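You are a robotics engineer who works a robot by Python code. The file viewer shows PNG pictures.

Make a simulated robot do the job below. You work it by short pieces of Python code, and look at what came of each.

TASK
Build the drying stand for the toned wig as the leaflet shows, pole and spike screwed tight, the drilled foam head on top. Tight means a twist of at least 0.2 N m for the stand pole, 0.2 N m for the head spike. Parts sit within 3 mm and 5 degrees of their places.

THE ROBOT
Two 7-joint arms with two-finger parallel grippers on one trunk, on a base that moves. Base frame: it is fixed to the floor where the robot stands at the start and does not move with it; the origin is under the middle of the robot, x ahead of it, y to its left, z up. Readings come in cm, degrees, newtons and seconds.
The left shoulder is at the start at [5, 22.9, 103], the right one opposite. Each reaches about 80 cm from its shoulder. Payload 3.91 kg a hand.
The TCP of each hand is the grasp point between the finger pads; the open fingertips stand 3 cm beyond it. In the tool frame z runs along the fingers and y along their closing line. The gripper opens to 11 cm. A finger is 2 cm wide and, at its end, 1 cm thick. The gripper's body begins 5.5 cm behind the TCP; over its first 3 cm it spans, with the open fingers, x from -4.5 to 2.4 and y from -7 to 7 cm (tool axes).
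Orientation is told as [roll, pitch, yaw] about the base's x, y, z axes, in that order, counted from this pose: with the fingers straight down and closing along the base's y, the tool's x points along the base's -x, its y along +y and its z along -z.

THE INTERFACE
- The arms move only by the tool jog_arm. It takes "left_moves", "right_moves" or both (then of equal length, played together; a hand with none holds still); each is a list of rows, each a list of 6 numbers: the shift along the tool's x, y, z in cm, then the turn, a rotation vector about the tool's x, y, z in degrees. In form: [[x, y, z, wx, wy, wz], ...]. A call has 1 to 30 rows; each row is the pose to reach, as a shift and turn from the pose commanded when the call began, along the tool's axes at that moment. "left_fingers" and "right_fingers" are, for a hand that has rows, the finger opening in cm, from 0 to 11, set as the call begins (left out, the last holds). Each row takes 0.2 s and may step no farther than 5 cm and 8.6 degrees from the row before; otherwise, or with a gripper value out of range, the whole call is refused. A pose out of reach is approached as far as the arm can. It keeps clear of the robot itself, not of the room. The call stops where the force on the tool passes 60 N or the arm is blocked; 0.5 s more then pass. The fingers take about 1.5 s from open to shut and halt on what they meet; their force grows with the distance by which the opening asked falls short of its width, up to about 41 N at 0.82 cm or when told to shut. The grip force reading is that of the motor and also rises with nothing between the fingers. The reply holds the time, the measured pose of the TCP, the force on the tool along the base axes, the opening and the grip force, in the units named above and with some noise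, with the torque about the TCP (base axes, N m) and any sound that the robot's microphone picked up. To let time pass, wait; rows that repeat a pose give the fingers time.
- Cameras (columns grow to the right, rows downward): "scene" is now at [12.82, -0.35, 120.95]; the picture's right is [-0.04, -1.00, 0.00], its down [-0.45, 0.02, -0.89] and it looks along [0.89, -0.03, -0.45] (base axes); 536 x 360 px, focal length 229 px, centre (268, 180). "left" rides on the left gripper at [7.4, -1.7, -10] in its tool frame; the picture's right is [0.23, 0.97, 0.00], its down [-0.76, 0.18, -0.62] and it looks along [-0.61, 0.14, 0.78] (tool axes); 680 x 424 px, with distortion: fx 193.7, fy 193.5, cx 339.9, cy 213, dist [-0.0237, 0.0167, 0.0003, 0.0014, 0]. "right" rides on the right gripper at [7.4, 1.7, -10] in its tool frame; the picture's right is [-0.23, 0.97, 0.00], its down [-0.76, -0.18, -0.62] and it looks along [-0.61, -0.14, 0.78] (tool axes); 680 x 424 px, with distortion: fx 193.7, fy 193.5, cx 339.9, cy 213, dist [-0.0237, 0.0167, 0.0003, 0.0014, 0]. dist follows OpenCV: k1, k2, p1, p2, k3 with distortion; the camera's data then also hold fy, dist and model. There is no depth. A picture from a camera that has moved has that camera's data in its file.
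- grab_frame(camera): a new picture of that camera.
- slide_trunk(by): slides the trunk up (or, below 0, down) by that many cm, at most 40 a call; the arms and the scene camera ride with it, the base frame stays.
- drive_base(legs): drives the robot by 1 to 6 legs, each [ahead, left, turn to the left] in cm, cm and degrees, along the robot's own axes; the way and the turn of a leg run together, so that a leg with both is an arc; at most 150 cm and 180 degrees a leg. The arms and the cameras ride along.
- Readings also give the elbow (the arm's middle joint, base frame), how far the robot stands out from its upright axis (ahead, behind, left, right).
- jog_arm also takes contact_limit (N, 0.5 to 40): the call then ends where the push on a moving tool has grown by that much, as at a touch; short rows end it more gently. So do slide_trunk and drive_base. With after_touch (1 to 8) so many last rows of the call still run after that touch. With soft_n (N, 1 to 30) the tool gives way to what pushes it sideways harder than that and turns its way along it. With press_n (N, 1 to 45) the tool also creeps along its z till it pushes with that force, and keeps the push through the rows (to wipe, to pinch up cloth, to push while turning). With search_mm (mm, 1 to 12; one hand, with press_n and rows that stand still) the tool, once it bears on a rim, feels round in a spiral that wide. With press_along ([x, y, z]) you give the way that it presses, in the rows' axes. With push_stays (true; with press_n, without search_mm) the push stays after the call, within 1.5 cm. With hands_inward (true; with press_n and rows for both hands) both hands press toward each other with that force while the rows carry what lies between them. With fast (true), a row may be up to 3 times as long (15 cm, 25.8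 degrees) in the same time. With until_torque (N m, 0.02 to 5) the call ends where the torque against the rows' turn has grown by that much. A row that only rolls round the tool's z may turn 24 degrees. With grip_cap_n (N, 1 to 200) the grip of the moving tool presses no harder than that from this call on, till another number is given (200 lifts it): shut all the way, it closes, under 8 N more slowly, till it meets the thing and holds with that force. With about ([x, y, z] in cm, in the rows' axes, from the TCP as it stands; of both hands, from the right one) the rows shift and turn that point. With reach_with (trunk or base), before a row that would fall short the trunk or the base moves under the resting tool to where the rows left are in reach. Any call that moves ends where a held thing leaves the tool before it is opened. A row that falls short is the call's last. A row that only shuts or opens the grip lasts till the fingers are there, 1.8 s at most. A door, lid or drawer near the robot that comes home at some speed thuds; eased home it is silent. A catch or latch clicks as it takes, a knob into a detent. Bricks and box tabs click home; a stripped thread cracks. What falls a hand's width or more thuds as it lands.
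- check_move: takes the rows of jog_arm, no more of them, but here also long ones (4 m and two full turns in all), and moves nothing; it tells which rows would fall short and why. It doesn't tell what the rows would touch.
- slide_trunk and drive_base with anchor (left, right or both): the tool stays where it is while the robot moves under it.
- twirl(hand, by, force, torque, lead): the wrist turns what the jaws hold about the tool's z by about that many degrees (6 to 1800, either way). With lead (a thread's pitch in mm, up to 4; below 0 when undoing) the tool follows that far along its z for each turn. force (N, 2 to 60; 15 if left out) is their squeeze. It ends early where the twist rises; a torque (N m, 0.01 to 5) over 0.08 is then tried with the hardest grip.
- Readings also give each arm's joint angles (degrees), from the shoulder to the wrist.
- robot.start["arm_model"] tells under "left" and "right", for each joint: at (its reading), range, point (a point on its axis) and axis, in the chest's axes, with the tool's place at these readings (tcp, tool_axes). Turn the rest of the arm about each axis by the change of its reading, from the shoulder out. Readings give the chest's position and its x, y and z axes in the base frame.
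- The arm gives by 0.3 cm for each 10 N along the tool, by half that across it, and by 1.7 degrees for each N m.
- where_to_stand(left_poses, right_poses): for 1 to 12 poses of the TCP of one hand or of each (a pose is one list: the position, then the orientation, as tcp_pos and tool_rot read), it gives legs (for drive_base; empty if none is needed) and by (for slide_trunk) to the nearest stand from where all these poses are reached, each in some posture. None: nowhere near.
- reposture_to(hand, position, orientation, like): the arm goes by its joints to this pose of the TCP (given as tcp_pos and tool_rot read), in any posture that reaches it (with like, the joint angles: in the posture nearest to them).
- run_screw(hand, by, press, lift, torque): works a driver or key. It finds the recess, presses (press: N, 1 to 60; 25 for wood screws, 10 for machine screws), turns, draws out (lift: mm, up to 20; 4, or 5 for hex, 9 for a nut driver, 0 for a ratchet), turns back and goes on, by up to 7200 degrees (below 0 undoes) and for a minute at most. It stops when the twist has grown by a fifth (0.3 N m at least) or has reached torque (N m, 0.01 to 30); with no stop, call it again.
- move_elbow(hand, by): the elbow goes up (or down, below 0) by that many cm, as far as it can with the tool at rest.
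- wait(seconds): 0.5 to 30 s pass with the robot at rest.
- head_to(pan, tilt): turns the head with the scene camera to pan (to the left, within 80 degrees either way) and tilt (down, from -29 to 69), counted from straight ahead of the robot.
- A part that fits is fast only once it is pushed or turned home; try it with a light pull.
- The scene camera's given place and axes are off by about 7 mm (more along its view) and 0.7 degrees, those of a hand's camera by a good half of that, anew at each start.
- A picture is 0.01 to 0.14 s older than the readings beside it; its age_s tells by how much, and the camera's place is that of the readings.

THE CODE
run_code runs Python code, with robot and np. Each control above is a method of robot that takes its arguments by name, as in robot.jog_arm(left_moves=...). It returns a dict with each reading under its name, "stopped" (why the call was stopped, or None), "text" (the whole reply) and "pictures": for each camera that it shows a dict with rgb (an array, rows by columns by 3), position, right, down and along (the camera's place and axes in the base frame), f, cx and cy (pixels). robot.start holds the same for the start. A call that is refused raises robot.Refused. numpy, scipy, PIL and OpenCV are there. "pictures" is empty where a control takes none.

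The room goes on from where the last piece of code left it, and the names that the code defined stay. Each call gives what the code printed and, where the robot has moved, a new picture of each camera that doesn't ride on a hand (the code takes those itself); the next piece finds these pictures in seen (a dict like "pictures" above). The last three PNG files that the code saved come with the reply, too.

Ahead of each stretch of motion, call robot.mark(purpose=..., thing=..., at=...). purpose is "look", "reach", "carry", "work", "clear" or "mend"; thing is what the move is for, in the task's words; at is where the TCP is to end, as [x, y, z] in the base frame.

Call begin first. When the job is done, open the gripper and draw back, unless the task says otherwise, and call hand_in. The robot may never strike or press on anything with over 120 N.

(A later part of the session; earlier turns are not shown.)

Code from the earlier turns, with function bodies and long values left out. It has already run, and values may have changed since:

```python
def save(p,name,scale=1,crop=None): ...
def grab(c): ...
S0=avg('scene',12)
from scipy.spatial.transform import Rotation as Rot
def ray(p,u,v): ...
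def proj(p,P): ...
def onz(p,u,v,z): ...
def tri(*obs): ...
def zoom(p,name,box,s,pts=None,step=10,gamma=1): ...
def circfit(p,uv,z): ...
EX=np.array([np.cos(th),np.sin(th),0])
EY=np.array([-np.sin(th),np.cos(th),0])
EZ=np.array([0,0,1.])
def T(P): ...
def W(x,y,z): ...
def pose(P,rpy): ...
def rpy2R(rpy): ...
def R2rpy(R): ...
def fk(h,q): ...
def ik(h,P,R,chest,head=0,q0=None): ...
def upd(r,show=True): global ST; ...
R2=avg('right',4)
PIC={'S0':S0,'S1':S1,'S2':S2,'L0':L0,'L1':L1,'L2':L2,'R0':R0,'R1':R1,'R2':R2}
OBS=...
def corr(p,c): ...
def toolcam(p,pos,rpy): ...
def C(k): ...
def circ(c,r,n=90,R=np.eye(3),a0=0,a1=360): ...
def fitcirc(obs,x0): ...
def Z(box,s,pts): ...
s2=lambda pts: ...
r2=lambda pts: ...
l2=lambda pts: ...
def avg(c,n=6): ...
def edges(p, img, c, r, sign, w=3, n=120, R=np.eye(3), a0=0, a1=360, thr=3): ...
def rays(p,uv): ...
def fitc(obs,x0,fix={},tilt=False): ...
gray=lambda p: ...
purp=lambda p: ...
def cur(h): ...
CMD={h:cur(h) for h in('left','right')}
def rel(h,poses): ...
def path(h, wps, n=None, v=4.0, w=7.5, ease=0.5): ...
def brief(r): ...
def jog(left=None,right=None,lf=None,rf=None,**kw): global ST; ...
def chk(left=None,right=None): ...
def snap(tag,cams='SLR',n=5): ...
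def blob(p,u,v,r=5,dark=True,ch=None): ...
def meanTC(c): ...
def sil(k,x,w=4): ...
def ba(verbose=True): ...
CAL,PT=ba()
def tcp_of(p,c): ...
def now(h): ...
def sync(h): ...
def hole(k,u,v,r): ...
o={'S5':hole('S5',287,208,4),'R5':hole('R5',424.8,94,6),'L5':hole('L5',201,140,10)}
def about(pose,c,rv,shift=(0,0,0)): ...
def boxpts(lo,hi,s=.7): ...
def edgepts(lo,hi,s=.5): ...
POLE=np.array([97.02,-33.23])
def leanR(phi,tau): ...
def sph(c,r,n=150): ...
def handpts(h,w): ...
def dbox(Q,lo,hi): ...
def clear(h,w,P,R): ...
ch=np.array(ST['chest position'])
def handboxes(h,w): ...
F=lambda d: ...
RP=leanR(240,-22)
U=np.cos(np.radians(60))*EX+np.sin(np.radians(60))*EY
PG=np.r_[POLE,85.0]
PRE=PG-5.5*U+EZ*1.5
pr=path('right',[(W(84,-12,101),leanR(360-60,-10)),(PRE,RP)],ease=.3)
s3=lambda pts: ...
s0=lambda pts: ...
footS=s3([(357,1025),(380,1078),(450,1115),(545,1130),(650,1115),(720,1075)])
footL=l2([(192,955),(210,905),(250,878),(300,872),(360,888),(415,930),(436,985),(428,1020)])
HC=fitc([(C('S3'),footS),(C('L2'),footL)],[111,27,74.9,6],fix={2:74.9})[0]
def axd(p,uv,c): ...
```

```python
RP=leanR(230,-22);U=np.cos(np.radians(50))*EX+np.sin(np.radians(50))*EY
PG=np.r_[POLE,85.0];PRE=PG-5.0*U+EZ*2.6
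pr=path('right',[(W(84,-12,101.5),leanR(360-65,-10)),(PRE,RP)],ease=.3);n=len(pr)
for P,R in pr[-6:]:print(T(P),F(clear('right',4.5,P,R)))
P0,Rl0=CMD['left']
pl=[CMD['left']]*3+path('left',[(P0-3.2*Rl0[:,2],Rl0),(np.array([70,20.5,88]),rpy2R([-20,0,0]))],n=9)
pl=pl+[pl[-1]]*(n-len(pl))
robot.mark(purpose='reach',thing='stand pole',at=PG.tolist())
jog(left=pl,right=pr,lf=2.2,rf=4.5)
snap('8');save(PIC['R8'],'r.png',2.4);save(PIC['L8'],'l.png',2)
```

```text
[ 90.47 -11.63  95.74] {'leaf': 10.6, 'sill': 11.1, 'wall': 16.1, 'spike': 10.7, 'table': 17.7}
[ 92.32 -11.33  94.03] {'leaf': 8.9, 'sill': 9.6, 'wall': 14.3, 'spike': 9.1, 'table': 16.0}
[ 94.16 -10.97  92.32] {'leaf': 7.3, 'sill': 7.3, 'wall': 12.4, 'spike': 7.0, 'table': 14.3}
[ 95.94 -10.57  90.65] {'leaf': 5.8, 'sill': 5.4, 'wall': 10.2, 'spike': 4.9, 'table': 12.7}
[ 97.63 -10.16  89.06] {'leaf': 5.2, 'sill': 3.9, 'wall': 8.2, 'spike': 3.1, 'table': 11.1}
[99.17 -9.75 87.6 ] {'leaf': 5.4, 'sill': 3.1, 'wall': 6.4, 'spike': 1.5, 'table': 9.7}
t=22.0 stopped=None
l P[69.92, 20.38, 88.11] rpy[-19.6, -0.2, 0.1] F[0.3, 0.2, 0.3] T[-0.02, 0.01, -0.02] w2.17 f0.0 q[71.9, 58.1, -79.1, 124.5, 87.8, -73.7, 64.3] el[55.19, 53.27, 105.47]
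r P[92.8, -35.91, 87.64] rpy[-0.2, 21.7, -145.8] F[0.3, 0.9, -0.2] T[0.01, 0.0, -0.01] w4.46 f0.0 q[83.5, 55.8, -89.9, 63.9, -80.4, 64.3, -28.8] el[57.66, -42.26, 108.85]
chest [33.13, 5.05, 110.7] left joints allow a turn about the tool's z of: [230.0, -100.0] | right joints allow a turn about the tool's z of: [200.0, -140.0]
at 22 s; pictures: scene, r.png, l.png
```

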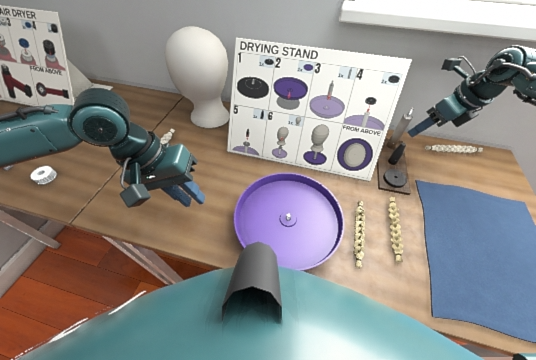

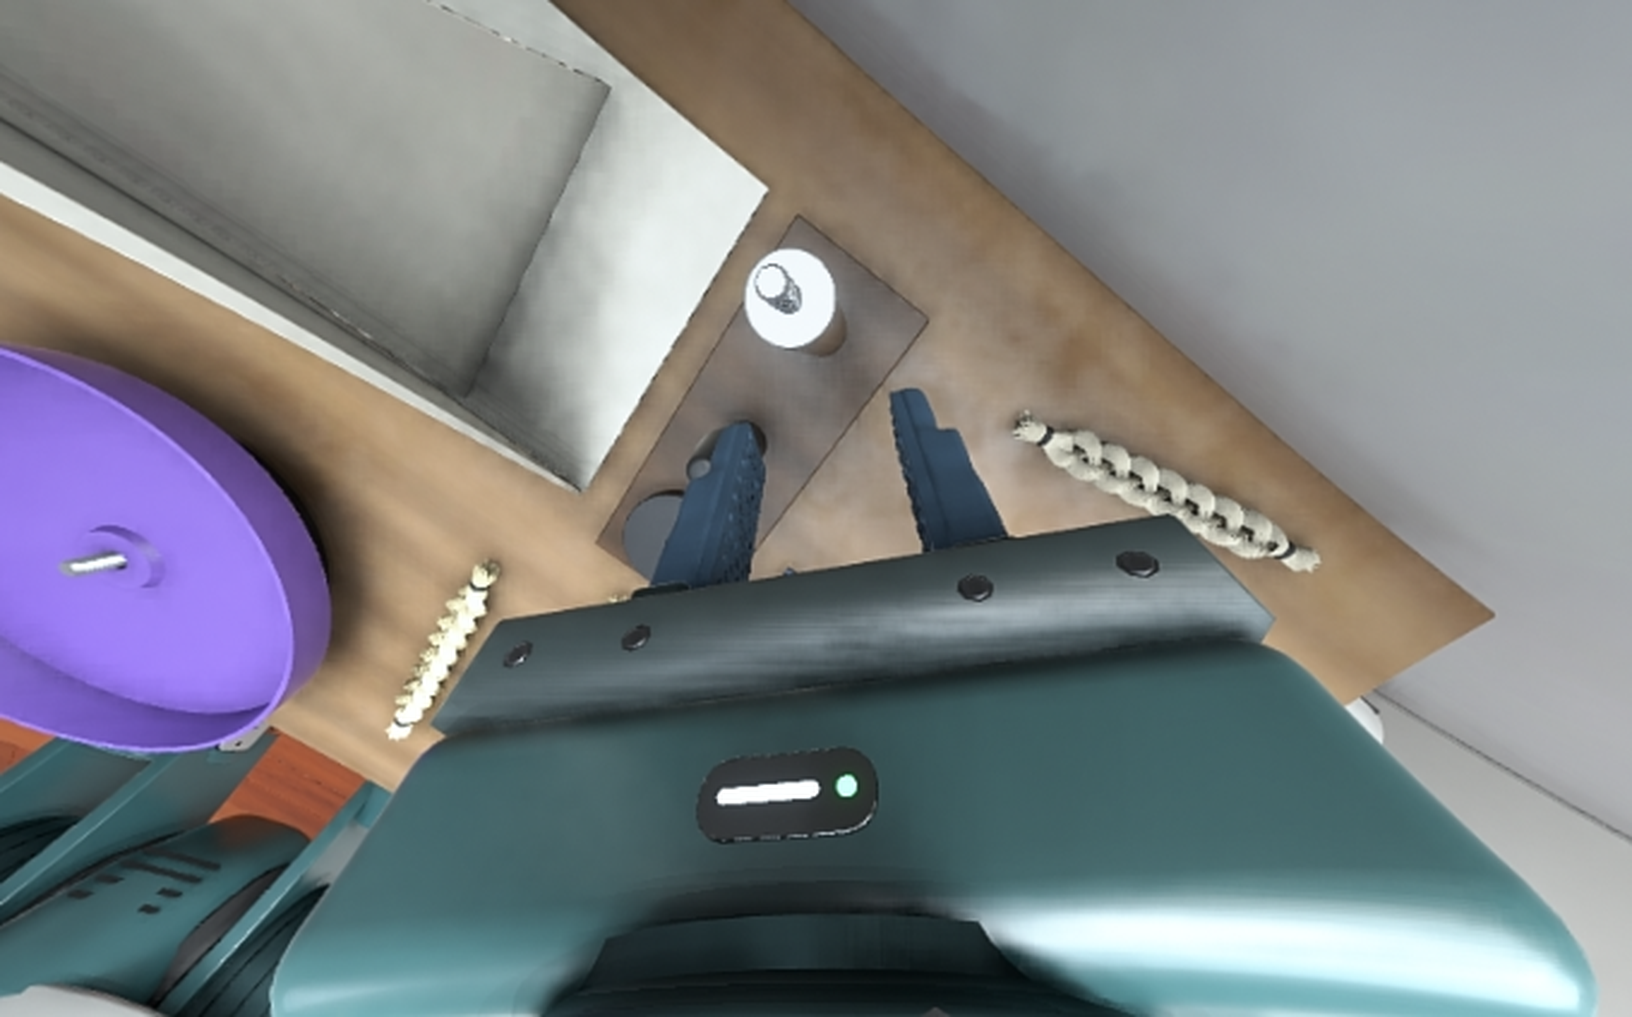

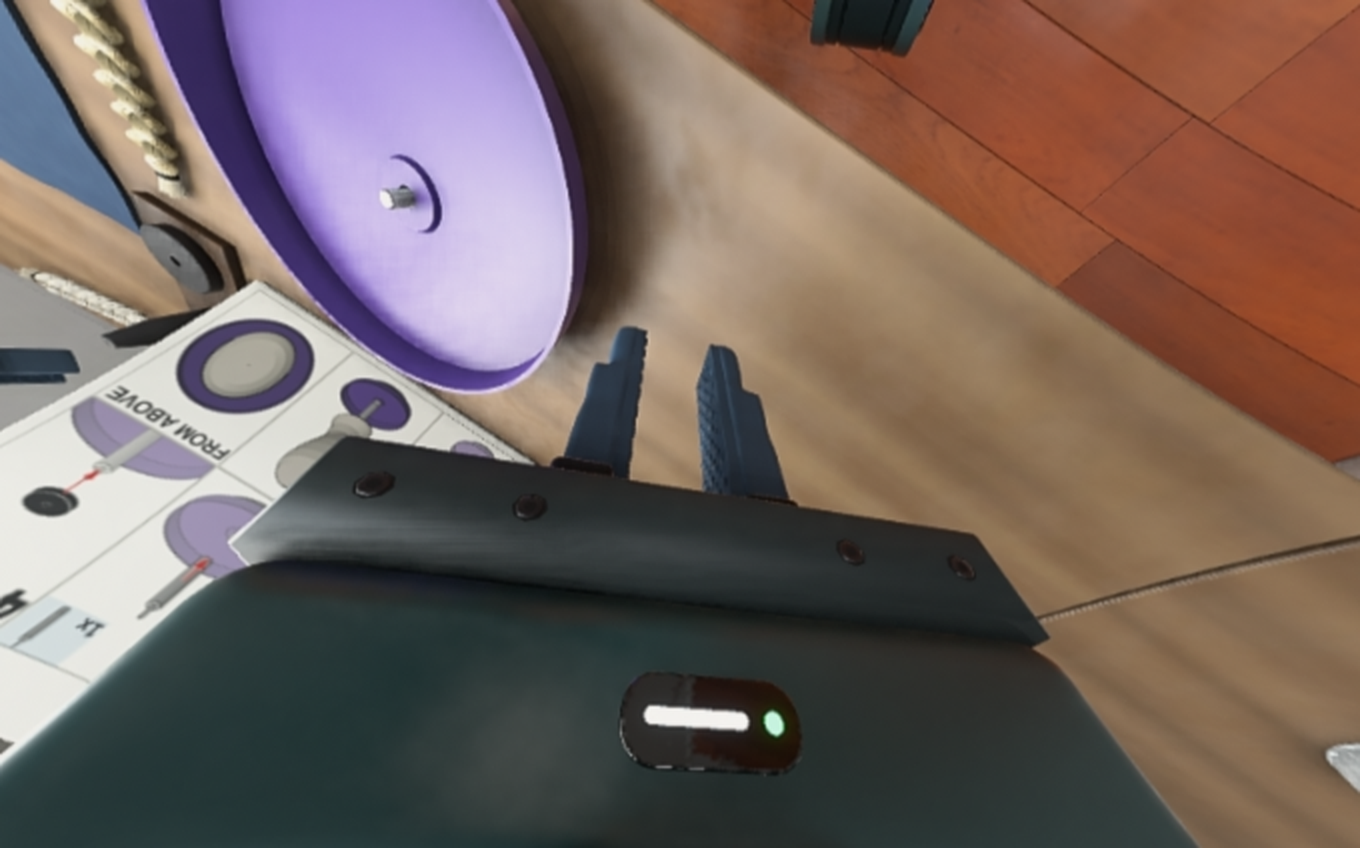

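```python
zoom(PIC['R8'],'a.png',(230,70,400,240),8,np.vstack([proj(C('R8'),circ(np.r_[POLE,z],r,30)) for z,r in((86.85,1.2),(89.45,.4),(75.75,1.2))]+[proj(C('R8'),[PT[k] for k in('spike','bc1','lBR')])]))
zoom(PIC['R8'],'b.png',(10,205,90,260),14,proj(C('R8'),[[70.12,-.06,79.75],[70.12,-.06,78.35]]),step=5)
zoom(PIC['L8'],'c.png',(40,60,240,190),7,proj(C('L8'),[[70.12,-.06,79.75],PT['disc'],PT['spike'],PT['lBR']]))
```

```text
at 22 s; pictures: a.png, b.png, c.png
```

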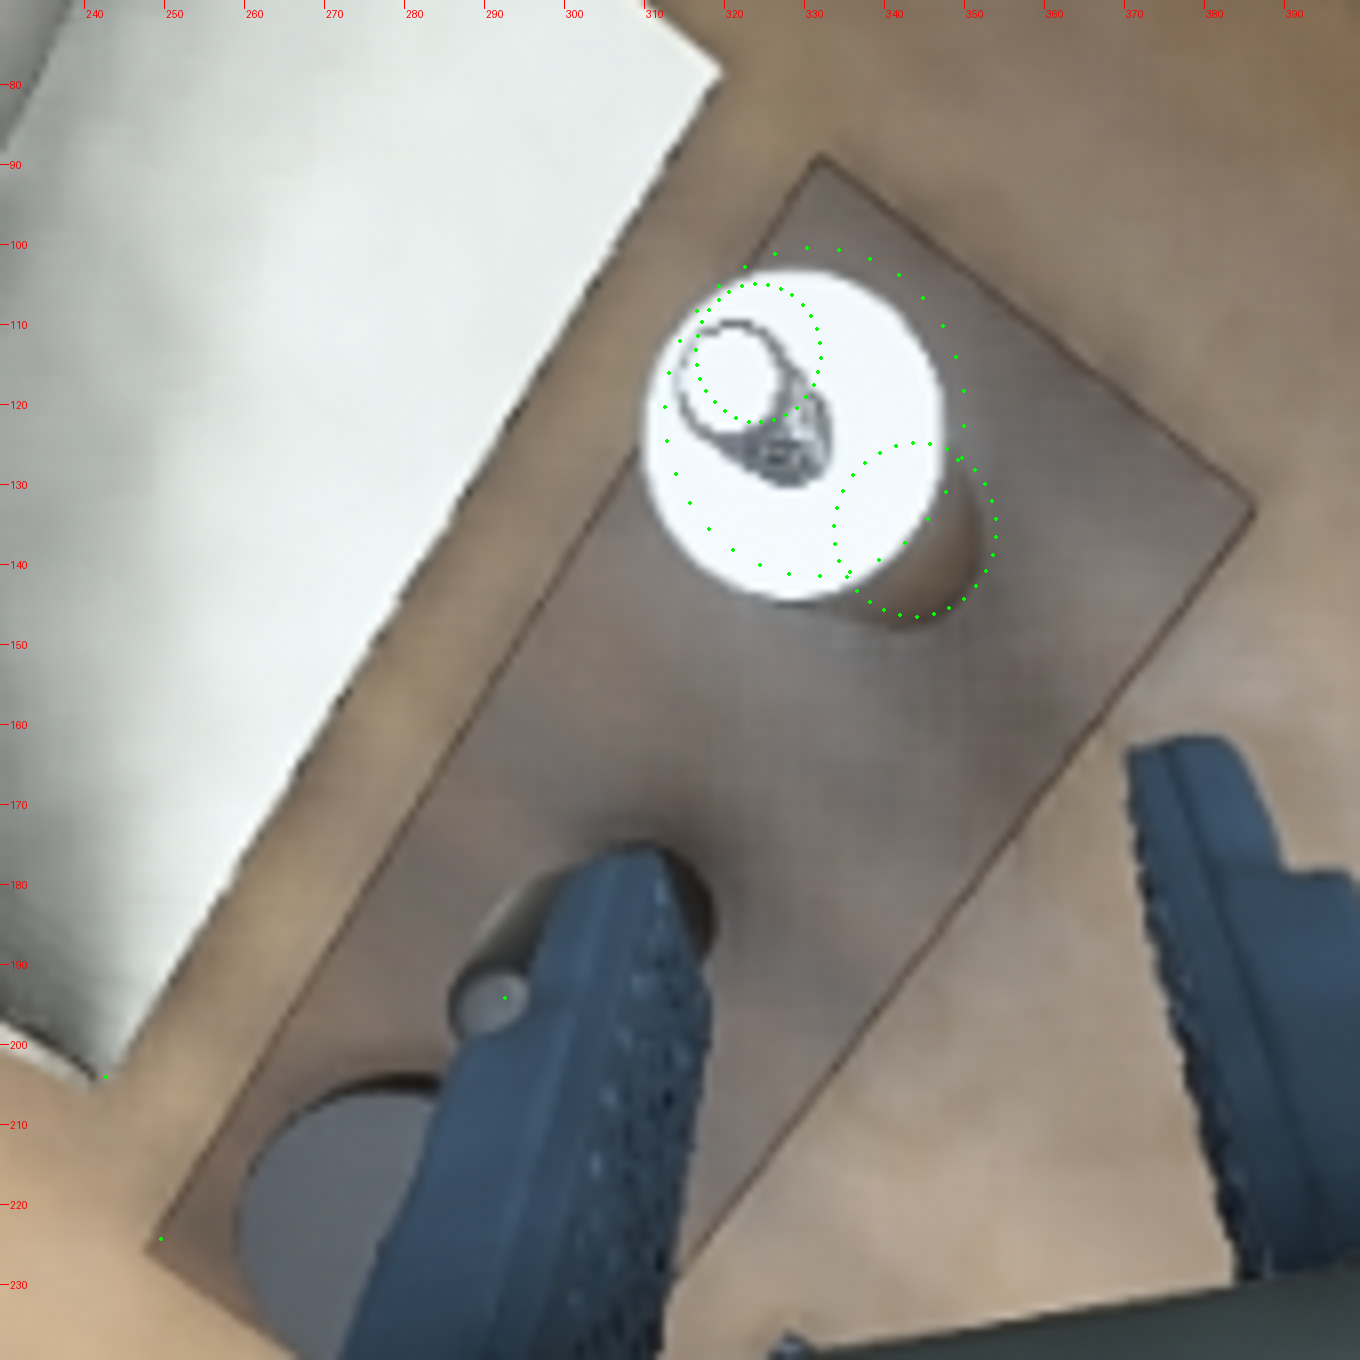

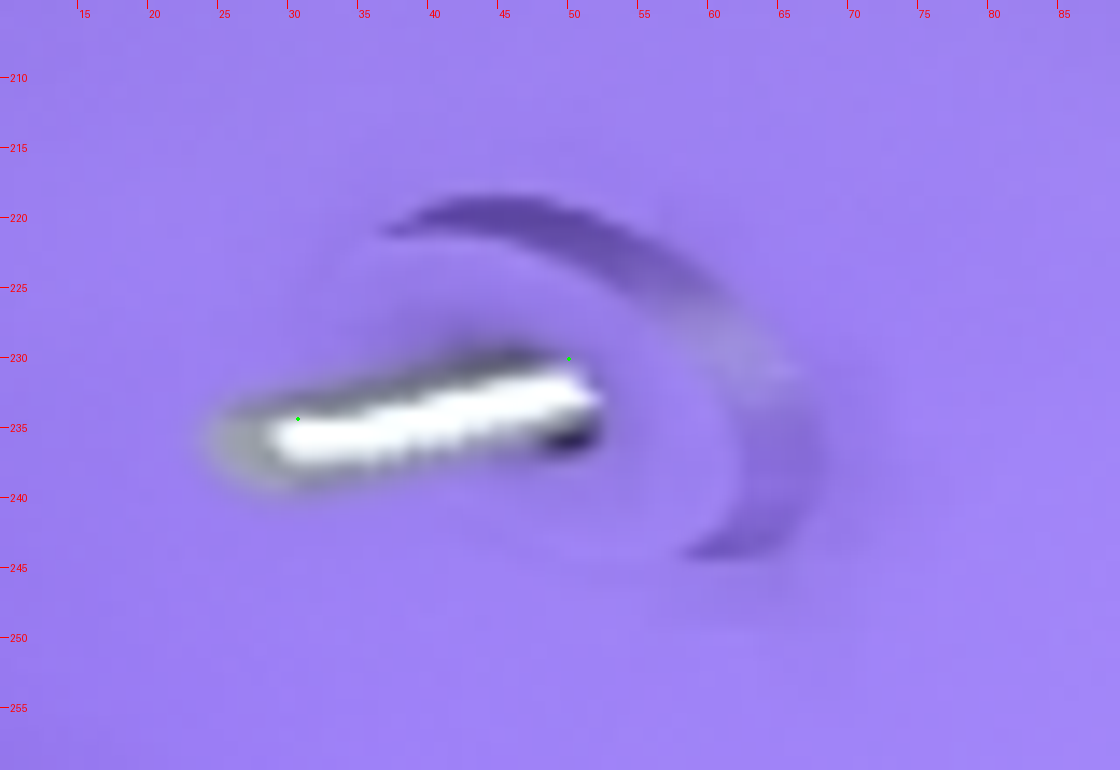

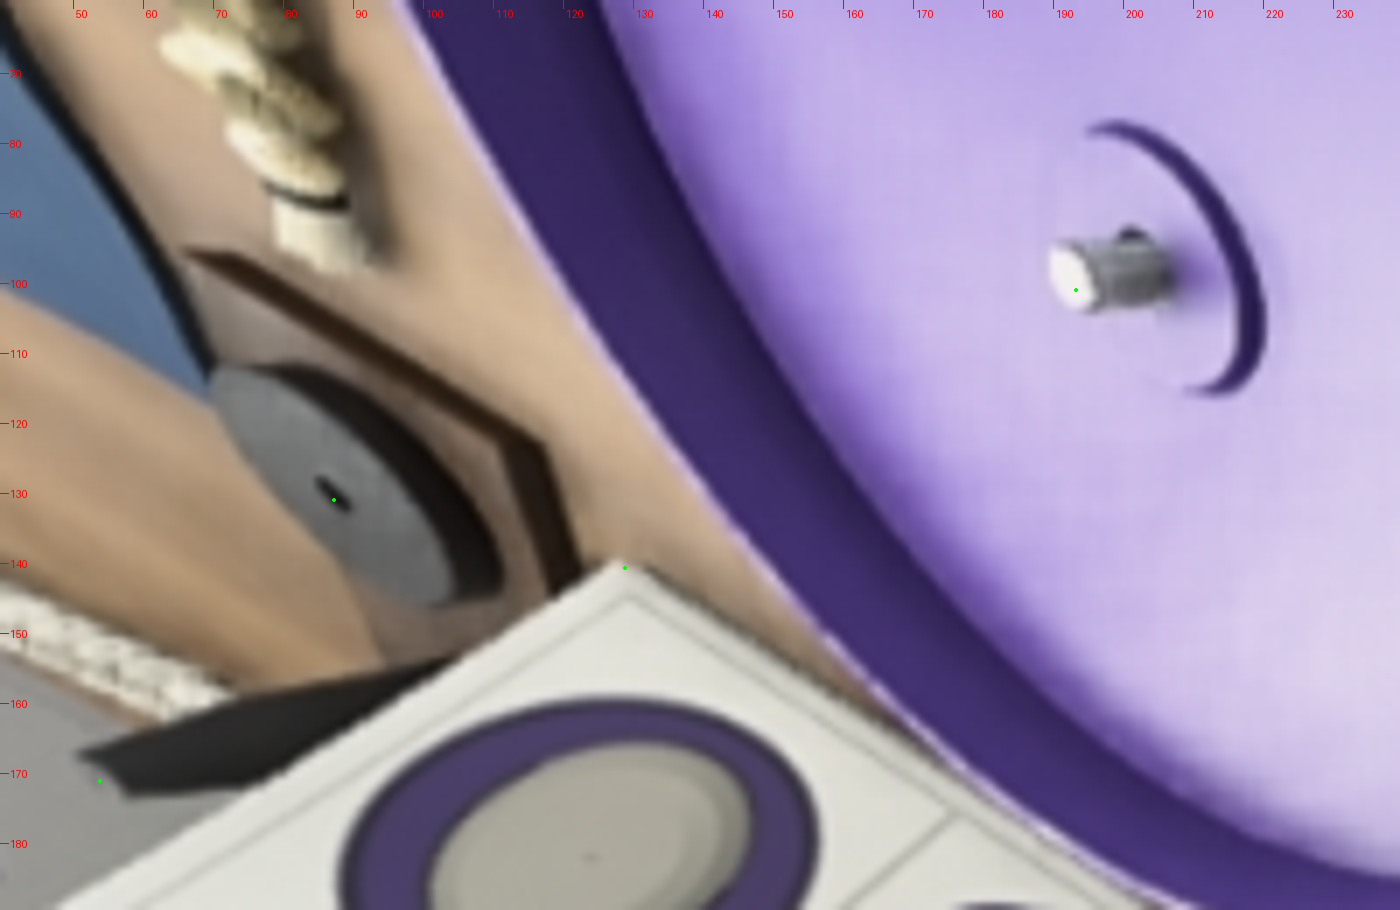

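```python
for n,uv in dict(psh=(328.6,123.6),pstud=(321,116.8),spike=(290.7,195.2),bc1=(247.5,225.7),lBR=(241.5,205),stud=(28.3,236.2)).items():OBS[n]['R8']=uv
for n,uv in dict(stud=(192.5,98.9),disc=(87.2,130.1),spike=(53.5,170.2),bc1=(110,123),bc2=(65,95),lBR=(128.3,139.5)).items():OBS[n]['L8']=uv
OBS['stud']['L7']=(186.3,146.3);OBS['stud']['R7']=(417.5,90.7)
OBS['hole5']={k:tuple(map(float,v)) for k,v in o.items()}
TC={c:meanTC(c) for c in'LR'};print({c:TC[c]['position'] for c in TC})
CAL,PT=ba()
p=C('R8');x=np.r_[PT['psh'],1.2]
x,e=fitc([(p,edges(p,gray(p),x[:3],1.2,-1,w=4))],x,fix={2:PT['psh'][2]});print(x,e)
x2,e=fitc([(p,Z((230,70),8,[(860,619),(900,630),(940,620),(972,585),(985,540),(975,490)]))],[*x[:2],75.75,1.2],fix={2:75.75,3:x[3]});print(x2,e)
```

```text
{'L': array([  7.37492554,  -1.75335183, -10.12174332]), 'R': array([  7.3436542 ,   1.77646951, -10.17729723])}
{'S': array([ 0.68, -0.32,  0.07,  0.02, -0.13, -0.74]), 'L': array([ 0.27,  0.22,  0.34, -0.19,  0.22,  0.08]), 'R': array([-0.22,  0.28, -0.4 , -0.05, -0.04, -0.16])} [0.97 5.59 3.04]
tray [78.83 26.37 75.68] [68.84 46.6  75.68]
disc [ 83.66 -29.76  77.16] [88.58 -6.17 77.16]
spike [ 90.16 -31.31  83.09] [95.26 -5.91 83.09]
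stud [7.002e+01 1.000e-02 7.993e+01] [67.43 18.84 79.93]
pstud [ 96.91 -33.1   89.55] [102.24  -5.82  89.55]
psh [ 96.91 -33.11  86.95] [102.25  -5.83  86.95]
bc1 [ 81.05 -25.03  75.97] [84.79 -2.31 75.97]
bc2 [ 79.18 -32.52  75.97] [ 85.01 -10.03  75.97]
lBR [ 83.44 -23.26  75.5 ] [8.662e+01 3.000e-02 7.550e+01]
lBL [94.48 17.22 75.28] [86.36 42.   75.28]
lTR [ 97.55 -27.04 101.5 ] [101.23   0.19 101.5 ]
lTL [107.44  12.97 101.83] [ 99.99  41.39 101.83]
tie1 [88.81 39.94 75.74] [74.8  62.35 75.74]
tie2 [102.17  36.27  75.8 ] [88.65 62.41 75.8 ]
nut [83.72 66.15 76.97] [62.85 86.23 76.97]
seam [69.98 52.11 74.85] [53.39 69.01 74.85]
towel [ 84.25 -36.42  75.16] [ 90.94 -12.42  75.16]
sill [107.53 -11.98 105.61] [106.79  17.38 105.61]
hole5 [70.18  0.29 82.54] [67.52 19.15 82.54]
{'rim': array([78.85, 26.38, 77.46, 12.15])}
[('stud', 'L7', [-0.5, -0.8]), ('psh', 'L1', [0.7, 0.0]), ('tie1', 'S2', [0.9, -0.3]), ('seam', 'S1', [-0.8, 0.2]), ('seam', 'R1', [-0.1, 1.1])]
[ 96.873 -33.112  86.951   1.207   0.      0.   ] 0.007
[ 96.851 -33.124  75.75    1.207   0.      0.   ] 0.017
at 22 s; pictures: none, as the robot has not moved
```

```python
POLE=np.array([96.87,-33.11]);PG=np.r_[POLE,85.0]
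sync('right')
pr=path('right',[(PG-2*U+EZ*.6,RP),(PG,RP)],v=1.3)
for P,R in pr:print(T(P),F(clear('right',4.5,P,R)))
robot.mark(purpose='reach',thing='stand pole',at=PG.tolist())
r=jog(right=pr)
snap('9','R');p=C('R9');x=np.r_[POLE,86.95,1.2]
x,e=fitc([(p,edges(p,gray(p),x[:3],1.2,-1,w=5))],x,fix={3:1.207});print(x,e)
Pn,Rn=now('right');print(Pn,R2rpy(Rn),'axis in tool',Rn.T@(np.r_[x[:2],Pn[2]]-Pn))
save(PIC['R9'],'r.png',2)
```

```text
right at [ 92.65 -35.9   87.59] [  -0.16   21.56 -145.81]
[99.35 -9.16 87.  ] {'leaf': 4.8, 'sill': 3.5, 'wall': 6.2, 'spike': 1.0, 'table': 9.1}
[100.06  -8.36  86.26] {'leaf': 4.0, 'sill': 3.8, 'wall': 5.5, 'spike': 1.2, 'table': 8.4}
[100.88  -7.42  85.63] {'leaf': 3.0, 'sill': 4.3, 'wall': 4.7, 'spike': 1.8, 'table': 7.7}
[101.66  -6.5   85.21] {'leaf': 2.1, 'sill': 4.7, 'wall': 4.0, 'spike': 2.4, 'table': 7.3}
[102.21  -5.84  85.  ] {'leaf': 1.5, 'sill': 4.9, 'wall': 3.4, 'spike': 2.8, 'table': 7.1}
t=23.4 stopped=None
l P[69.92, 20.39, 88.1] rpy[-19.6, -0.2, 0.1] F[0.4, -0.5, -0.2] T[-0.01, -0.01, 0.01] w2.17 f0.2 q[71.9, 58.1, -79.1, 124.5, 87.8, -73.7, 64.3] el[55.19, 53.27, 105.47]
r P[97.03, -33.2, 85.13] rpy[0.1, 22.3, -145.6] F[-0.9, -0.7, 0.2] T[-0.05, -0.02, 0.01] w4.46 f0.1 q[80.9, 44.7, -89.2, 50.2, -79.6, 62.4, -32.5] el[61.57, -38.19, 107.24]
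chest [33.14, 5.06, 110.7] right joints allow a turn about the tool's z of: [210.0, -140.0]
[ 96.891 -33.04   86.816   1.207   0.      0.   ] 0.017
[ 96.83942845 -33.16586963  85.08180309] [ 1.37995078e-01  2.19436804e+01 -1.45555883e+02] axis in tool [ 0.10548309 -0.0747351   0.0423175 ]
at 23 s; pictures: scene, r.png
```

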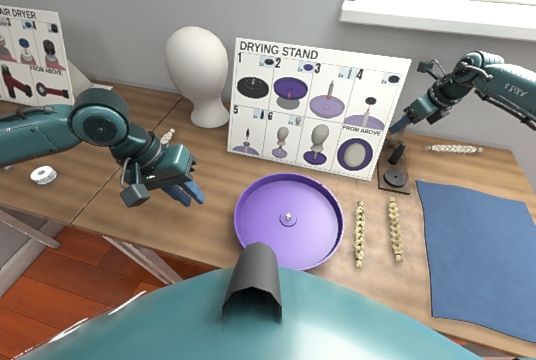

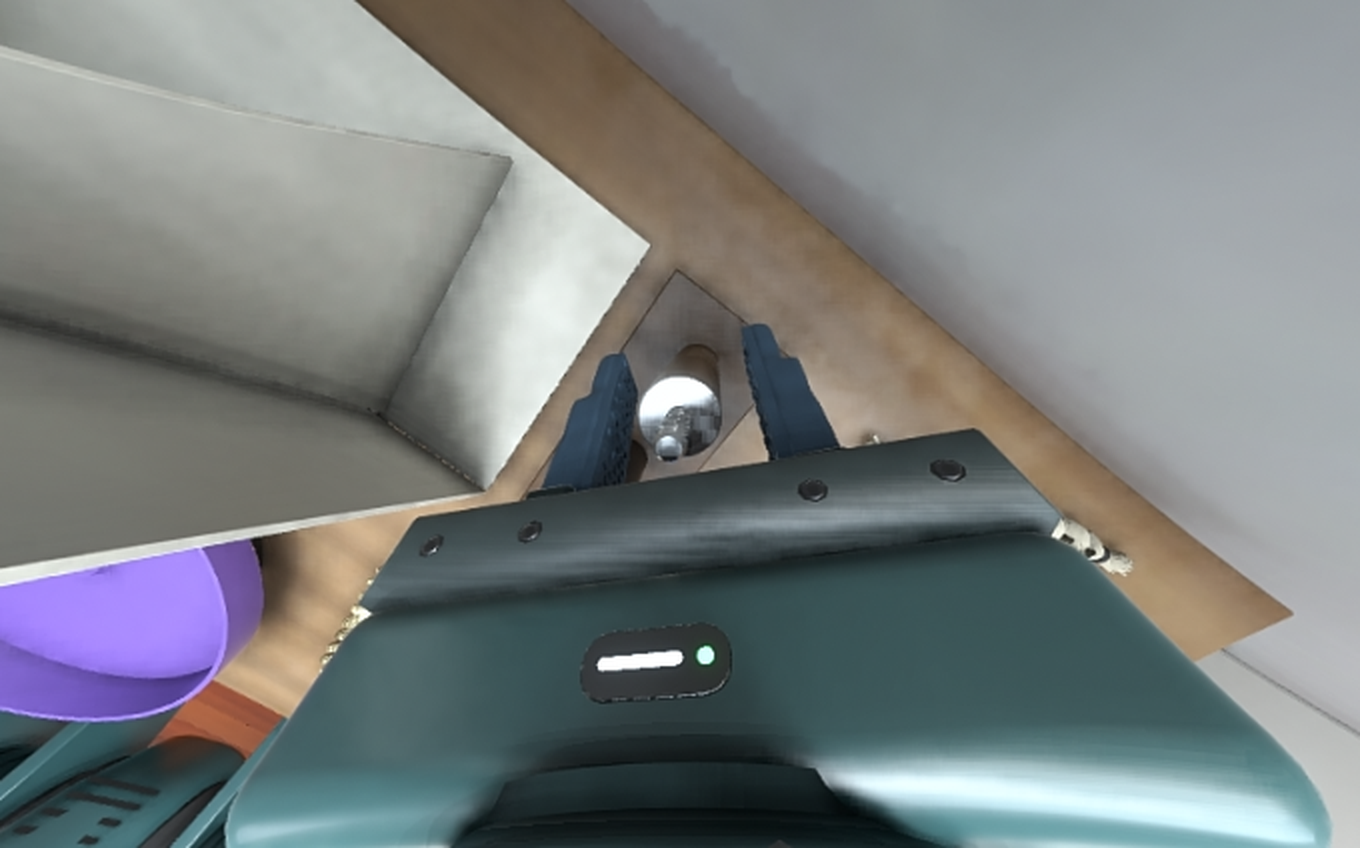

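```python
jog(right=[CMD['right']],rf=0)
snap('10','R');G10=now('right')
print(F(clear('right',2.4,PG+EZ*2.2,RP)))
robot.mark(purpose='carry',thing='stand pole',at=[70.0,0,89])
r=jog(right=[(PG+EZ*z,RP) for z in(.4,.9,1.5,2.1)],contact_limit=10)
snap('11','SR')
zoom(PIC['S11'],'a.png',(360,70,470,200),9);zoom(PIC['R11'],'b.png',(280,130,420,260),8)
```

```text
t=24.2 stopped=None
l P[69.92, 20.39, 88.1] rpy[-19.6, -0.2, 0.1] F[-0.2, -0.8, -0.5] T[0.02, 0.02, 0.02] w2.17 f0.0 q[71.9, 58.1, -79.1, 124.5, 87.8, -73.7, 64.3] el[55.19, 53.27, 105.47]
r P[97.03, -33.2, 85.15] rpy[0.1, 22.3, -145.6] F[-0.4, -0.3, -1.0] T[0.02, 0.0, -0.01] w2.43 f40.8 q[80.9, 44.7, -89.2, 50.2, -79.6, 62.4, -32.4] el[61.57, -38.19, 107.24]
chest [33.15, 5.06, 110.7] left_mean force: [-0.05, 0.1, -0.15] | right_mean force: [0.23, 0.07, 0.19] | right joints allow a turn about the tool's z of: [210.0, -140.0]
{'leaf': 1.5, 'sill': 2.7, 'wall': 3.4, 'spike': 4.3, 'table': 9.3}
t=25.5 stopped=None
l P[69.93, 20.39, 88.1] rpy[-19.6, -0.2, 0.1] F[0.2, 0.3, -0.7] T[-0.01, 0.0, 0.0] w2.17 f0.0 q[71.9, 58.1, -79.1, 124.5, 87.8, -73.7, 64.3] el[55.19, 53.27, 105.47]
r P[97.09, -33.34, 87.07] rpy[0.1, 22.3, -145.6] F[0.4, -0.3, -1.9] T[0.03, -0.06, 0.03] w2.43 f40.8 q[83.0, 45.5, -89.0, 51.6, -80.1, 64.5, -31.3] el[61.21, -38.35, 108.2]
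chest [33.16, 5.05, 110.7] right joints allow a turn about the tool's z of: [200.0, -140.0]
at 26 s; pictures: scene, a.png, b.png
```

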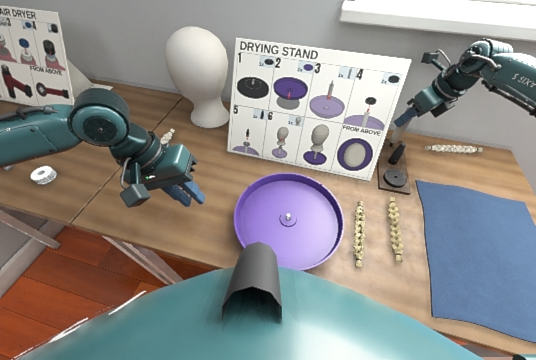

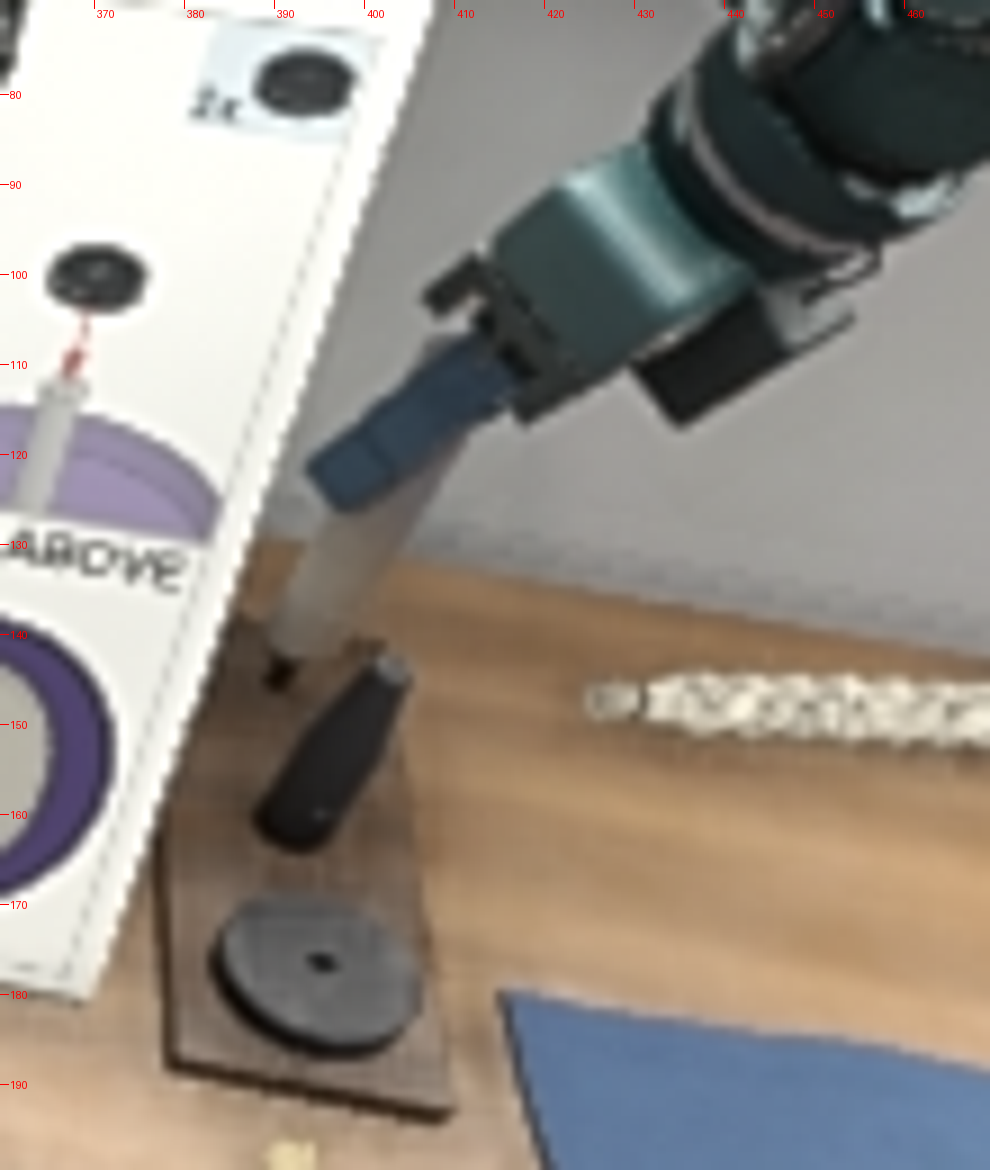

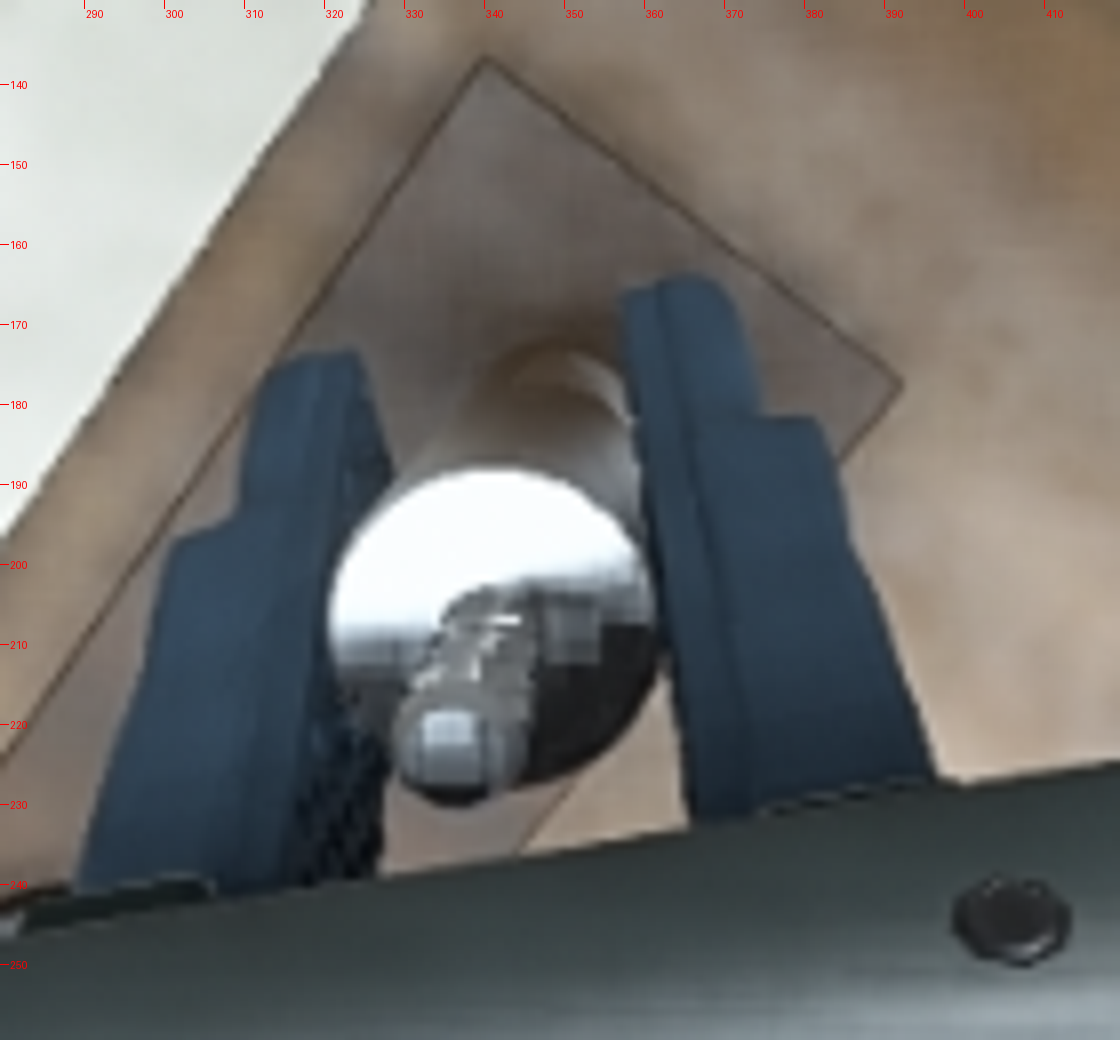

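```python
S=avg('scene',16);PIC['S11']=S
zoom(S,'a.png',(380,128,405,153),36,np.vstack([proj(C('S11'),[np.r_[POLE,z] for z in(76,76.5,77,77.5,78)]),proj(C('S11'),circ(np.r_[POLE,77.95],1.2,24))]),step=5,gamma=.6)
```

```text
at 26 s; pictures: a.png
```

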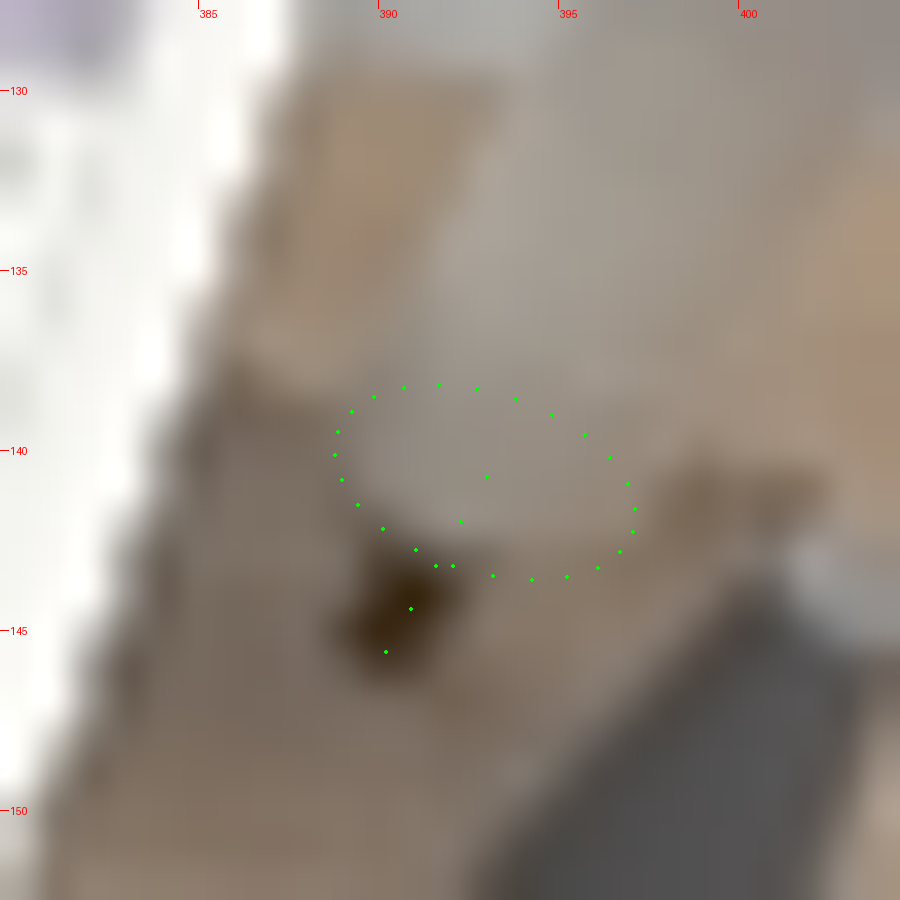

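```python
STUD=np.array([70.05,0.0,79.9])
q=[76,27,-81,116,-100,98,-150]
for phi in range(430,90,-30):
    s=ik('right',np.r_[STUD[:2],89],leanR(phi,-22),ch,0,q);q=s[0];print(phi,*s)
```

```text
430 [  79.   14.  -85.   97.  -90.  113. -150.] 0.0 [ 68. -24. 105.]
400 [  76.   18.  -81.   96.  -84.  109. -124.] 0.0 [ 68. -26. 104.]
370 [ 74.  24. -78.  99. -82. 101. -98.] 0.0 [ 66. -29. 103.]
340 [ 71.  30. -75. 105. -83.  92. -71.] 0.0 [ 65. -32. 102.]
310 [ 68.  36. -73. 113. -90.  83. -40.] 0.0 [ 63. -34. 102.]
280 [  65.   38.  -72.  122. -103.   80.   -6.] 0.0 [ 62. -36. 101.]
250 [  62.   36.  -70.  128. -118.   86.   30.] 0.0 [ 62. -35.  99.]
220 [  60.   30.  -70.  129. -129.   99.   62.] 0.0 [ 63. -32.  98.]
190 [  58.   21.  -69.  126. -135.  115.   91.] 0.0 [ 64. -27.  96.]
160 [  72.   18.  -82.  119. -121.  115.  129.] 0.0 [ 67. -25. 102.]
130 [  78.   14.  -87.  111. -108.  115.  159.] 0.0 [ 68. -24. 105.]
100 [  77.   14.  -84.   97. -102.  115.  172.] 3.21 [ 68. -23. 104.]
at 26 s; pictures: none, as the robot has not moved
```

```python
Pg,Rg=G10
PB_t=Rg.T@(np.r_[POLE,75.95]-Pg); PA_t=Rg.T@EZ   # pole bottom and axis in tool frame
def rotz(R,a): return Rot.from_euler('z',a,degrees=True).as_matrix()@R
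def tcp_for(bottom,R): return np.array(bottom)-R@PB_t
sync('right')
R0p=Rg
wps=[(tcp_for(W(102.0,-6.4,78.7),R0p),R0p),(tcp_for(W(98.5,-11,79.5),R0p),rotz(R0p,6)),(tcp_for(W(88,-12,82),R0p),rotz(R0p,45)),
     (tcp_for(W(76,3,83.5),rotz(R0p,110)),rotz(R0p,110)),(tcp_for(STUD+[0,0,1.2],rotz(R0p,175)),rotz(R0p,175))]
pr=path('right',wps,v=2.6,w=7.6,ease=.25);print(len(pr))
for P,R in pr[:12]:print(T(P),T(P+R@PB_t),F(clear('right',2.4,P,R)))
chk(right=pr[:30])
```

```text
right at [ 97.05 -33.18  87.09] [   0.3    22.11 -145.37]
25
[101.53  -7.19  88.08] [101.55  -7.13  78.92] {'leaf': 2.7, 'sill': 1.8, 'wall': 4.1, 'spike': 4.0, 'table': 10.2}
[100.34  -9.27  88.37] [100.35  -9.2   79.21] {'leaf': 4.7, 'sill': 1.8, 'wall': 5.4, 'spike': 3.2, 'table': 10.5}
[ 98.8  -10.94  88.6 ] [ 98.81 -10.87  79.44] {'leaf': 6.2, 'sill': 2.9, 'wall': 7.0, 'spike': 3.5, 'table': 10.7}
[ 96.91 -11.45  89.01] [ 96.91 -11.38  79.85] {'leaf': 6.5, 'sill': 4.8, 'wall': 9.3, 'spike': 3.9, 'table': 11.1}
[ 94.75 -11.84  89.52] [ 94.74 -11.77  80.36] {'leaf': 7.5, 'sill': 7.2, 'wall': 11.9, 'spike': 4.7, 'table': 11.6}
[ 92.48 -12.1   90.09] [ 92.47 -12.03  80.93] {'leaf': 8.2, 'sill': 9.8, 'wall': 14.0, 'spike': 5.7, 'table': 12.2}
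[ 90.3  -12.2   90.63] [ 90.28 -12.14  81.47] {'leaf': 9.4, 'sill': 11.6, 'wall': 16.1, 'spike': 6.4, 'table': 12.7}
[ 88.43 -12.13  91.07] [ 88.4  -12.07  81.91] {'leaf': 10.5, 'sill': 13.0, 'wall': 17.6, 'spike': 7.4, 'table': 13.2}
[ 86.91 -11.69  91.37] [ 86.86 -11.64  82.21] {'leaf': 10.5, 'sill': 13.9, 'wall': 18.0, 'spike': 8.4, 'table': 13.5}
[ 85.32 -10.55  91.65] [ 85.27 -10.5   82.49] {'leaf': 10.4, 'sill': 14.3, 'wall': 18.7, 'spike': 9.2, 'table': 13.7}
[83.69 -8.8  91.92] [83.63 -8.76 82.76] {'leaf': 10.5, 'sill': 15.0, 'wall': 19.5, 'spike': 10.5, 'table': 14.0}
[82.04 -6.62 92.16] [81.98 -6.58 83.  ] {'leaf': 10.4, 'sill': 15.9, 'wall': 20.5, 'spike': 12.2, 'table': 14.3}
every row is in reach
at 26 s; pictures: scene
```

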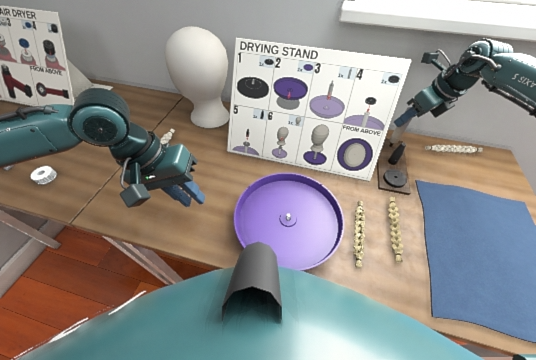

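```python
pr=[(CMD['right'][0]+EZ*.6,CMD['right'][1])]+pr
robot.mark(purpose='carry',thing='stand pole',at=tcp_for(STUD,pr[-1][1]).tolist())
r=jog(right=pr)
snap('12')
Pn,Rn=now('right');b=Pn+Rn@PB_t;print(b,Rn@PA_t)
def polepts(b,a): return np.vstack([circ(b,1.2,24),circ(b+a*11,1.2,24),circ(STUD,.4,12),[b]])
zoom(PIC['S12'],'a.png',(240,150,340,250),10,proj(C('S12'),polepts(b,Rn@PA_t)));zoom(PIC['L12'],'b.png',(60,50,240,190),8,proj(C('L12'),polepts(b,Rn@PA_t)));zoom(PIC['R12'],'c.png',(290,130,410,250),9,proj(C('R12'),polepts(b,Rn@PA_t)))
```

```text
t=31.2 stopped=None
l P[69.92, 20.37, 88.08] rpy[-19.6, -0.2, 0.1] F[0.0, -0.6, 0.6] T[-0.02, -0.02, -0.01] w2.17 f0.2 q[70.9, 58.0, -79.8, 124.1, 86.6, -72.7, 64.0] el[55.24, 53.26, 106.24]
r P[70.06, -0.27, 90.48] rpy[0.4, 21.8, 29.6] F[0.6, -0.2, -1.9] T[0.02, -0.01, -0.04] w2.43 f41.3 q[86.4, 18.4, -92.1, 96.6, -77.0, 101.2, -129.9] el[68.22, -25.61, 109.88]
chest [33.22, 4.91, 111.7] right joints allow a turn about the tool's z of: [330.0, -40.0]
[69.97043691 -0.11436677 81.28908554] [-0.00264514 -0.00794338  0.99996495]
at 31 s; pictures: scene, a.png, b.png, c.png
```

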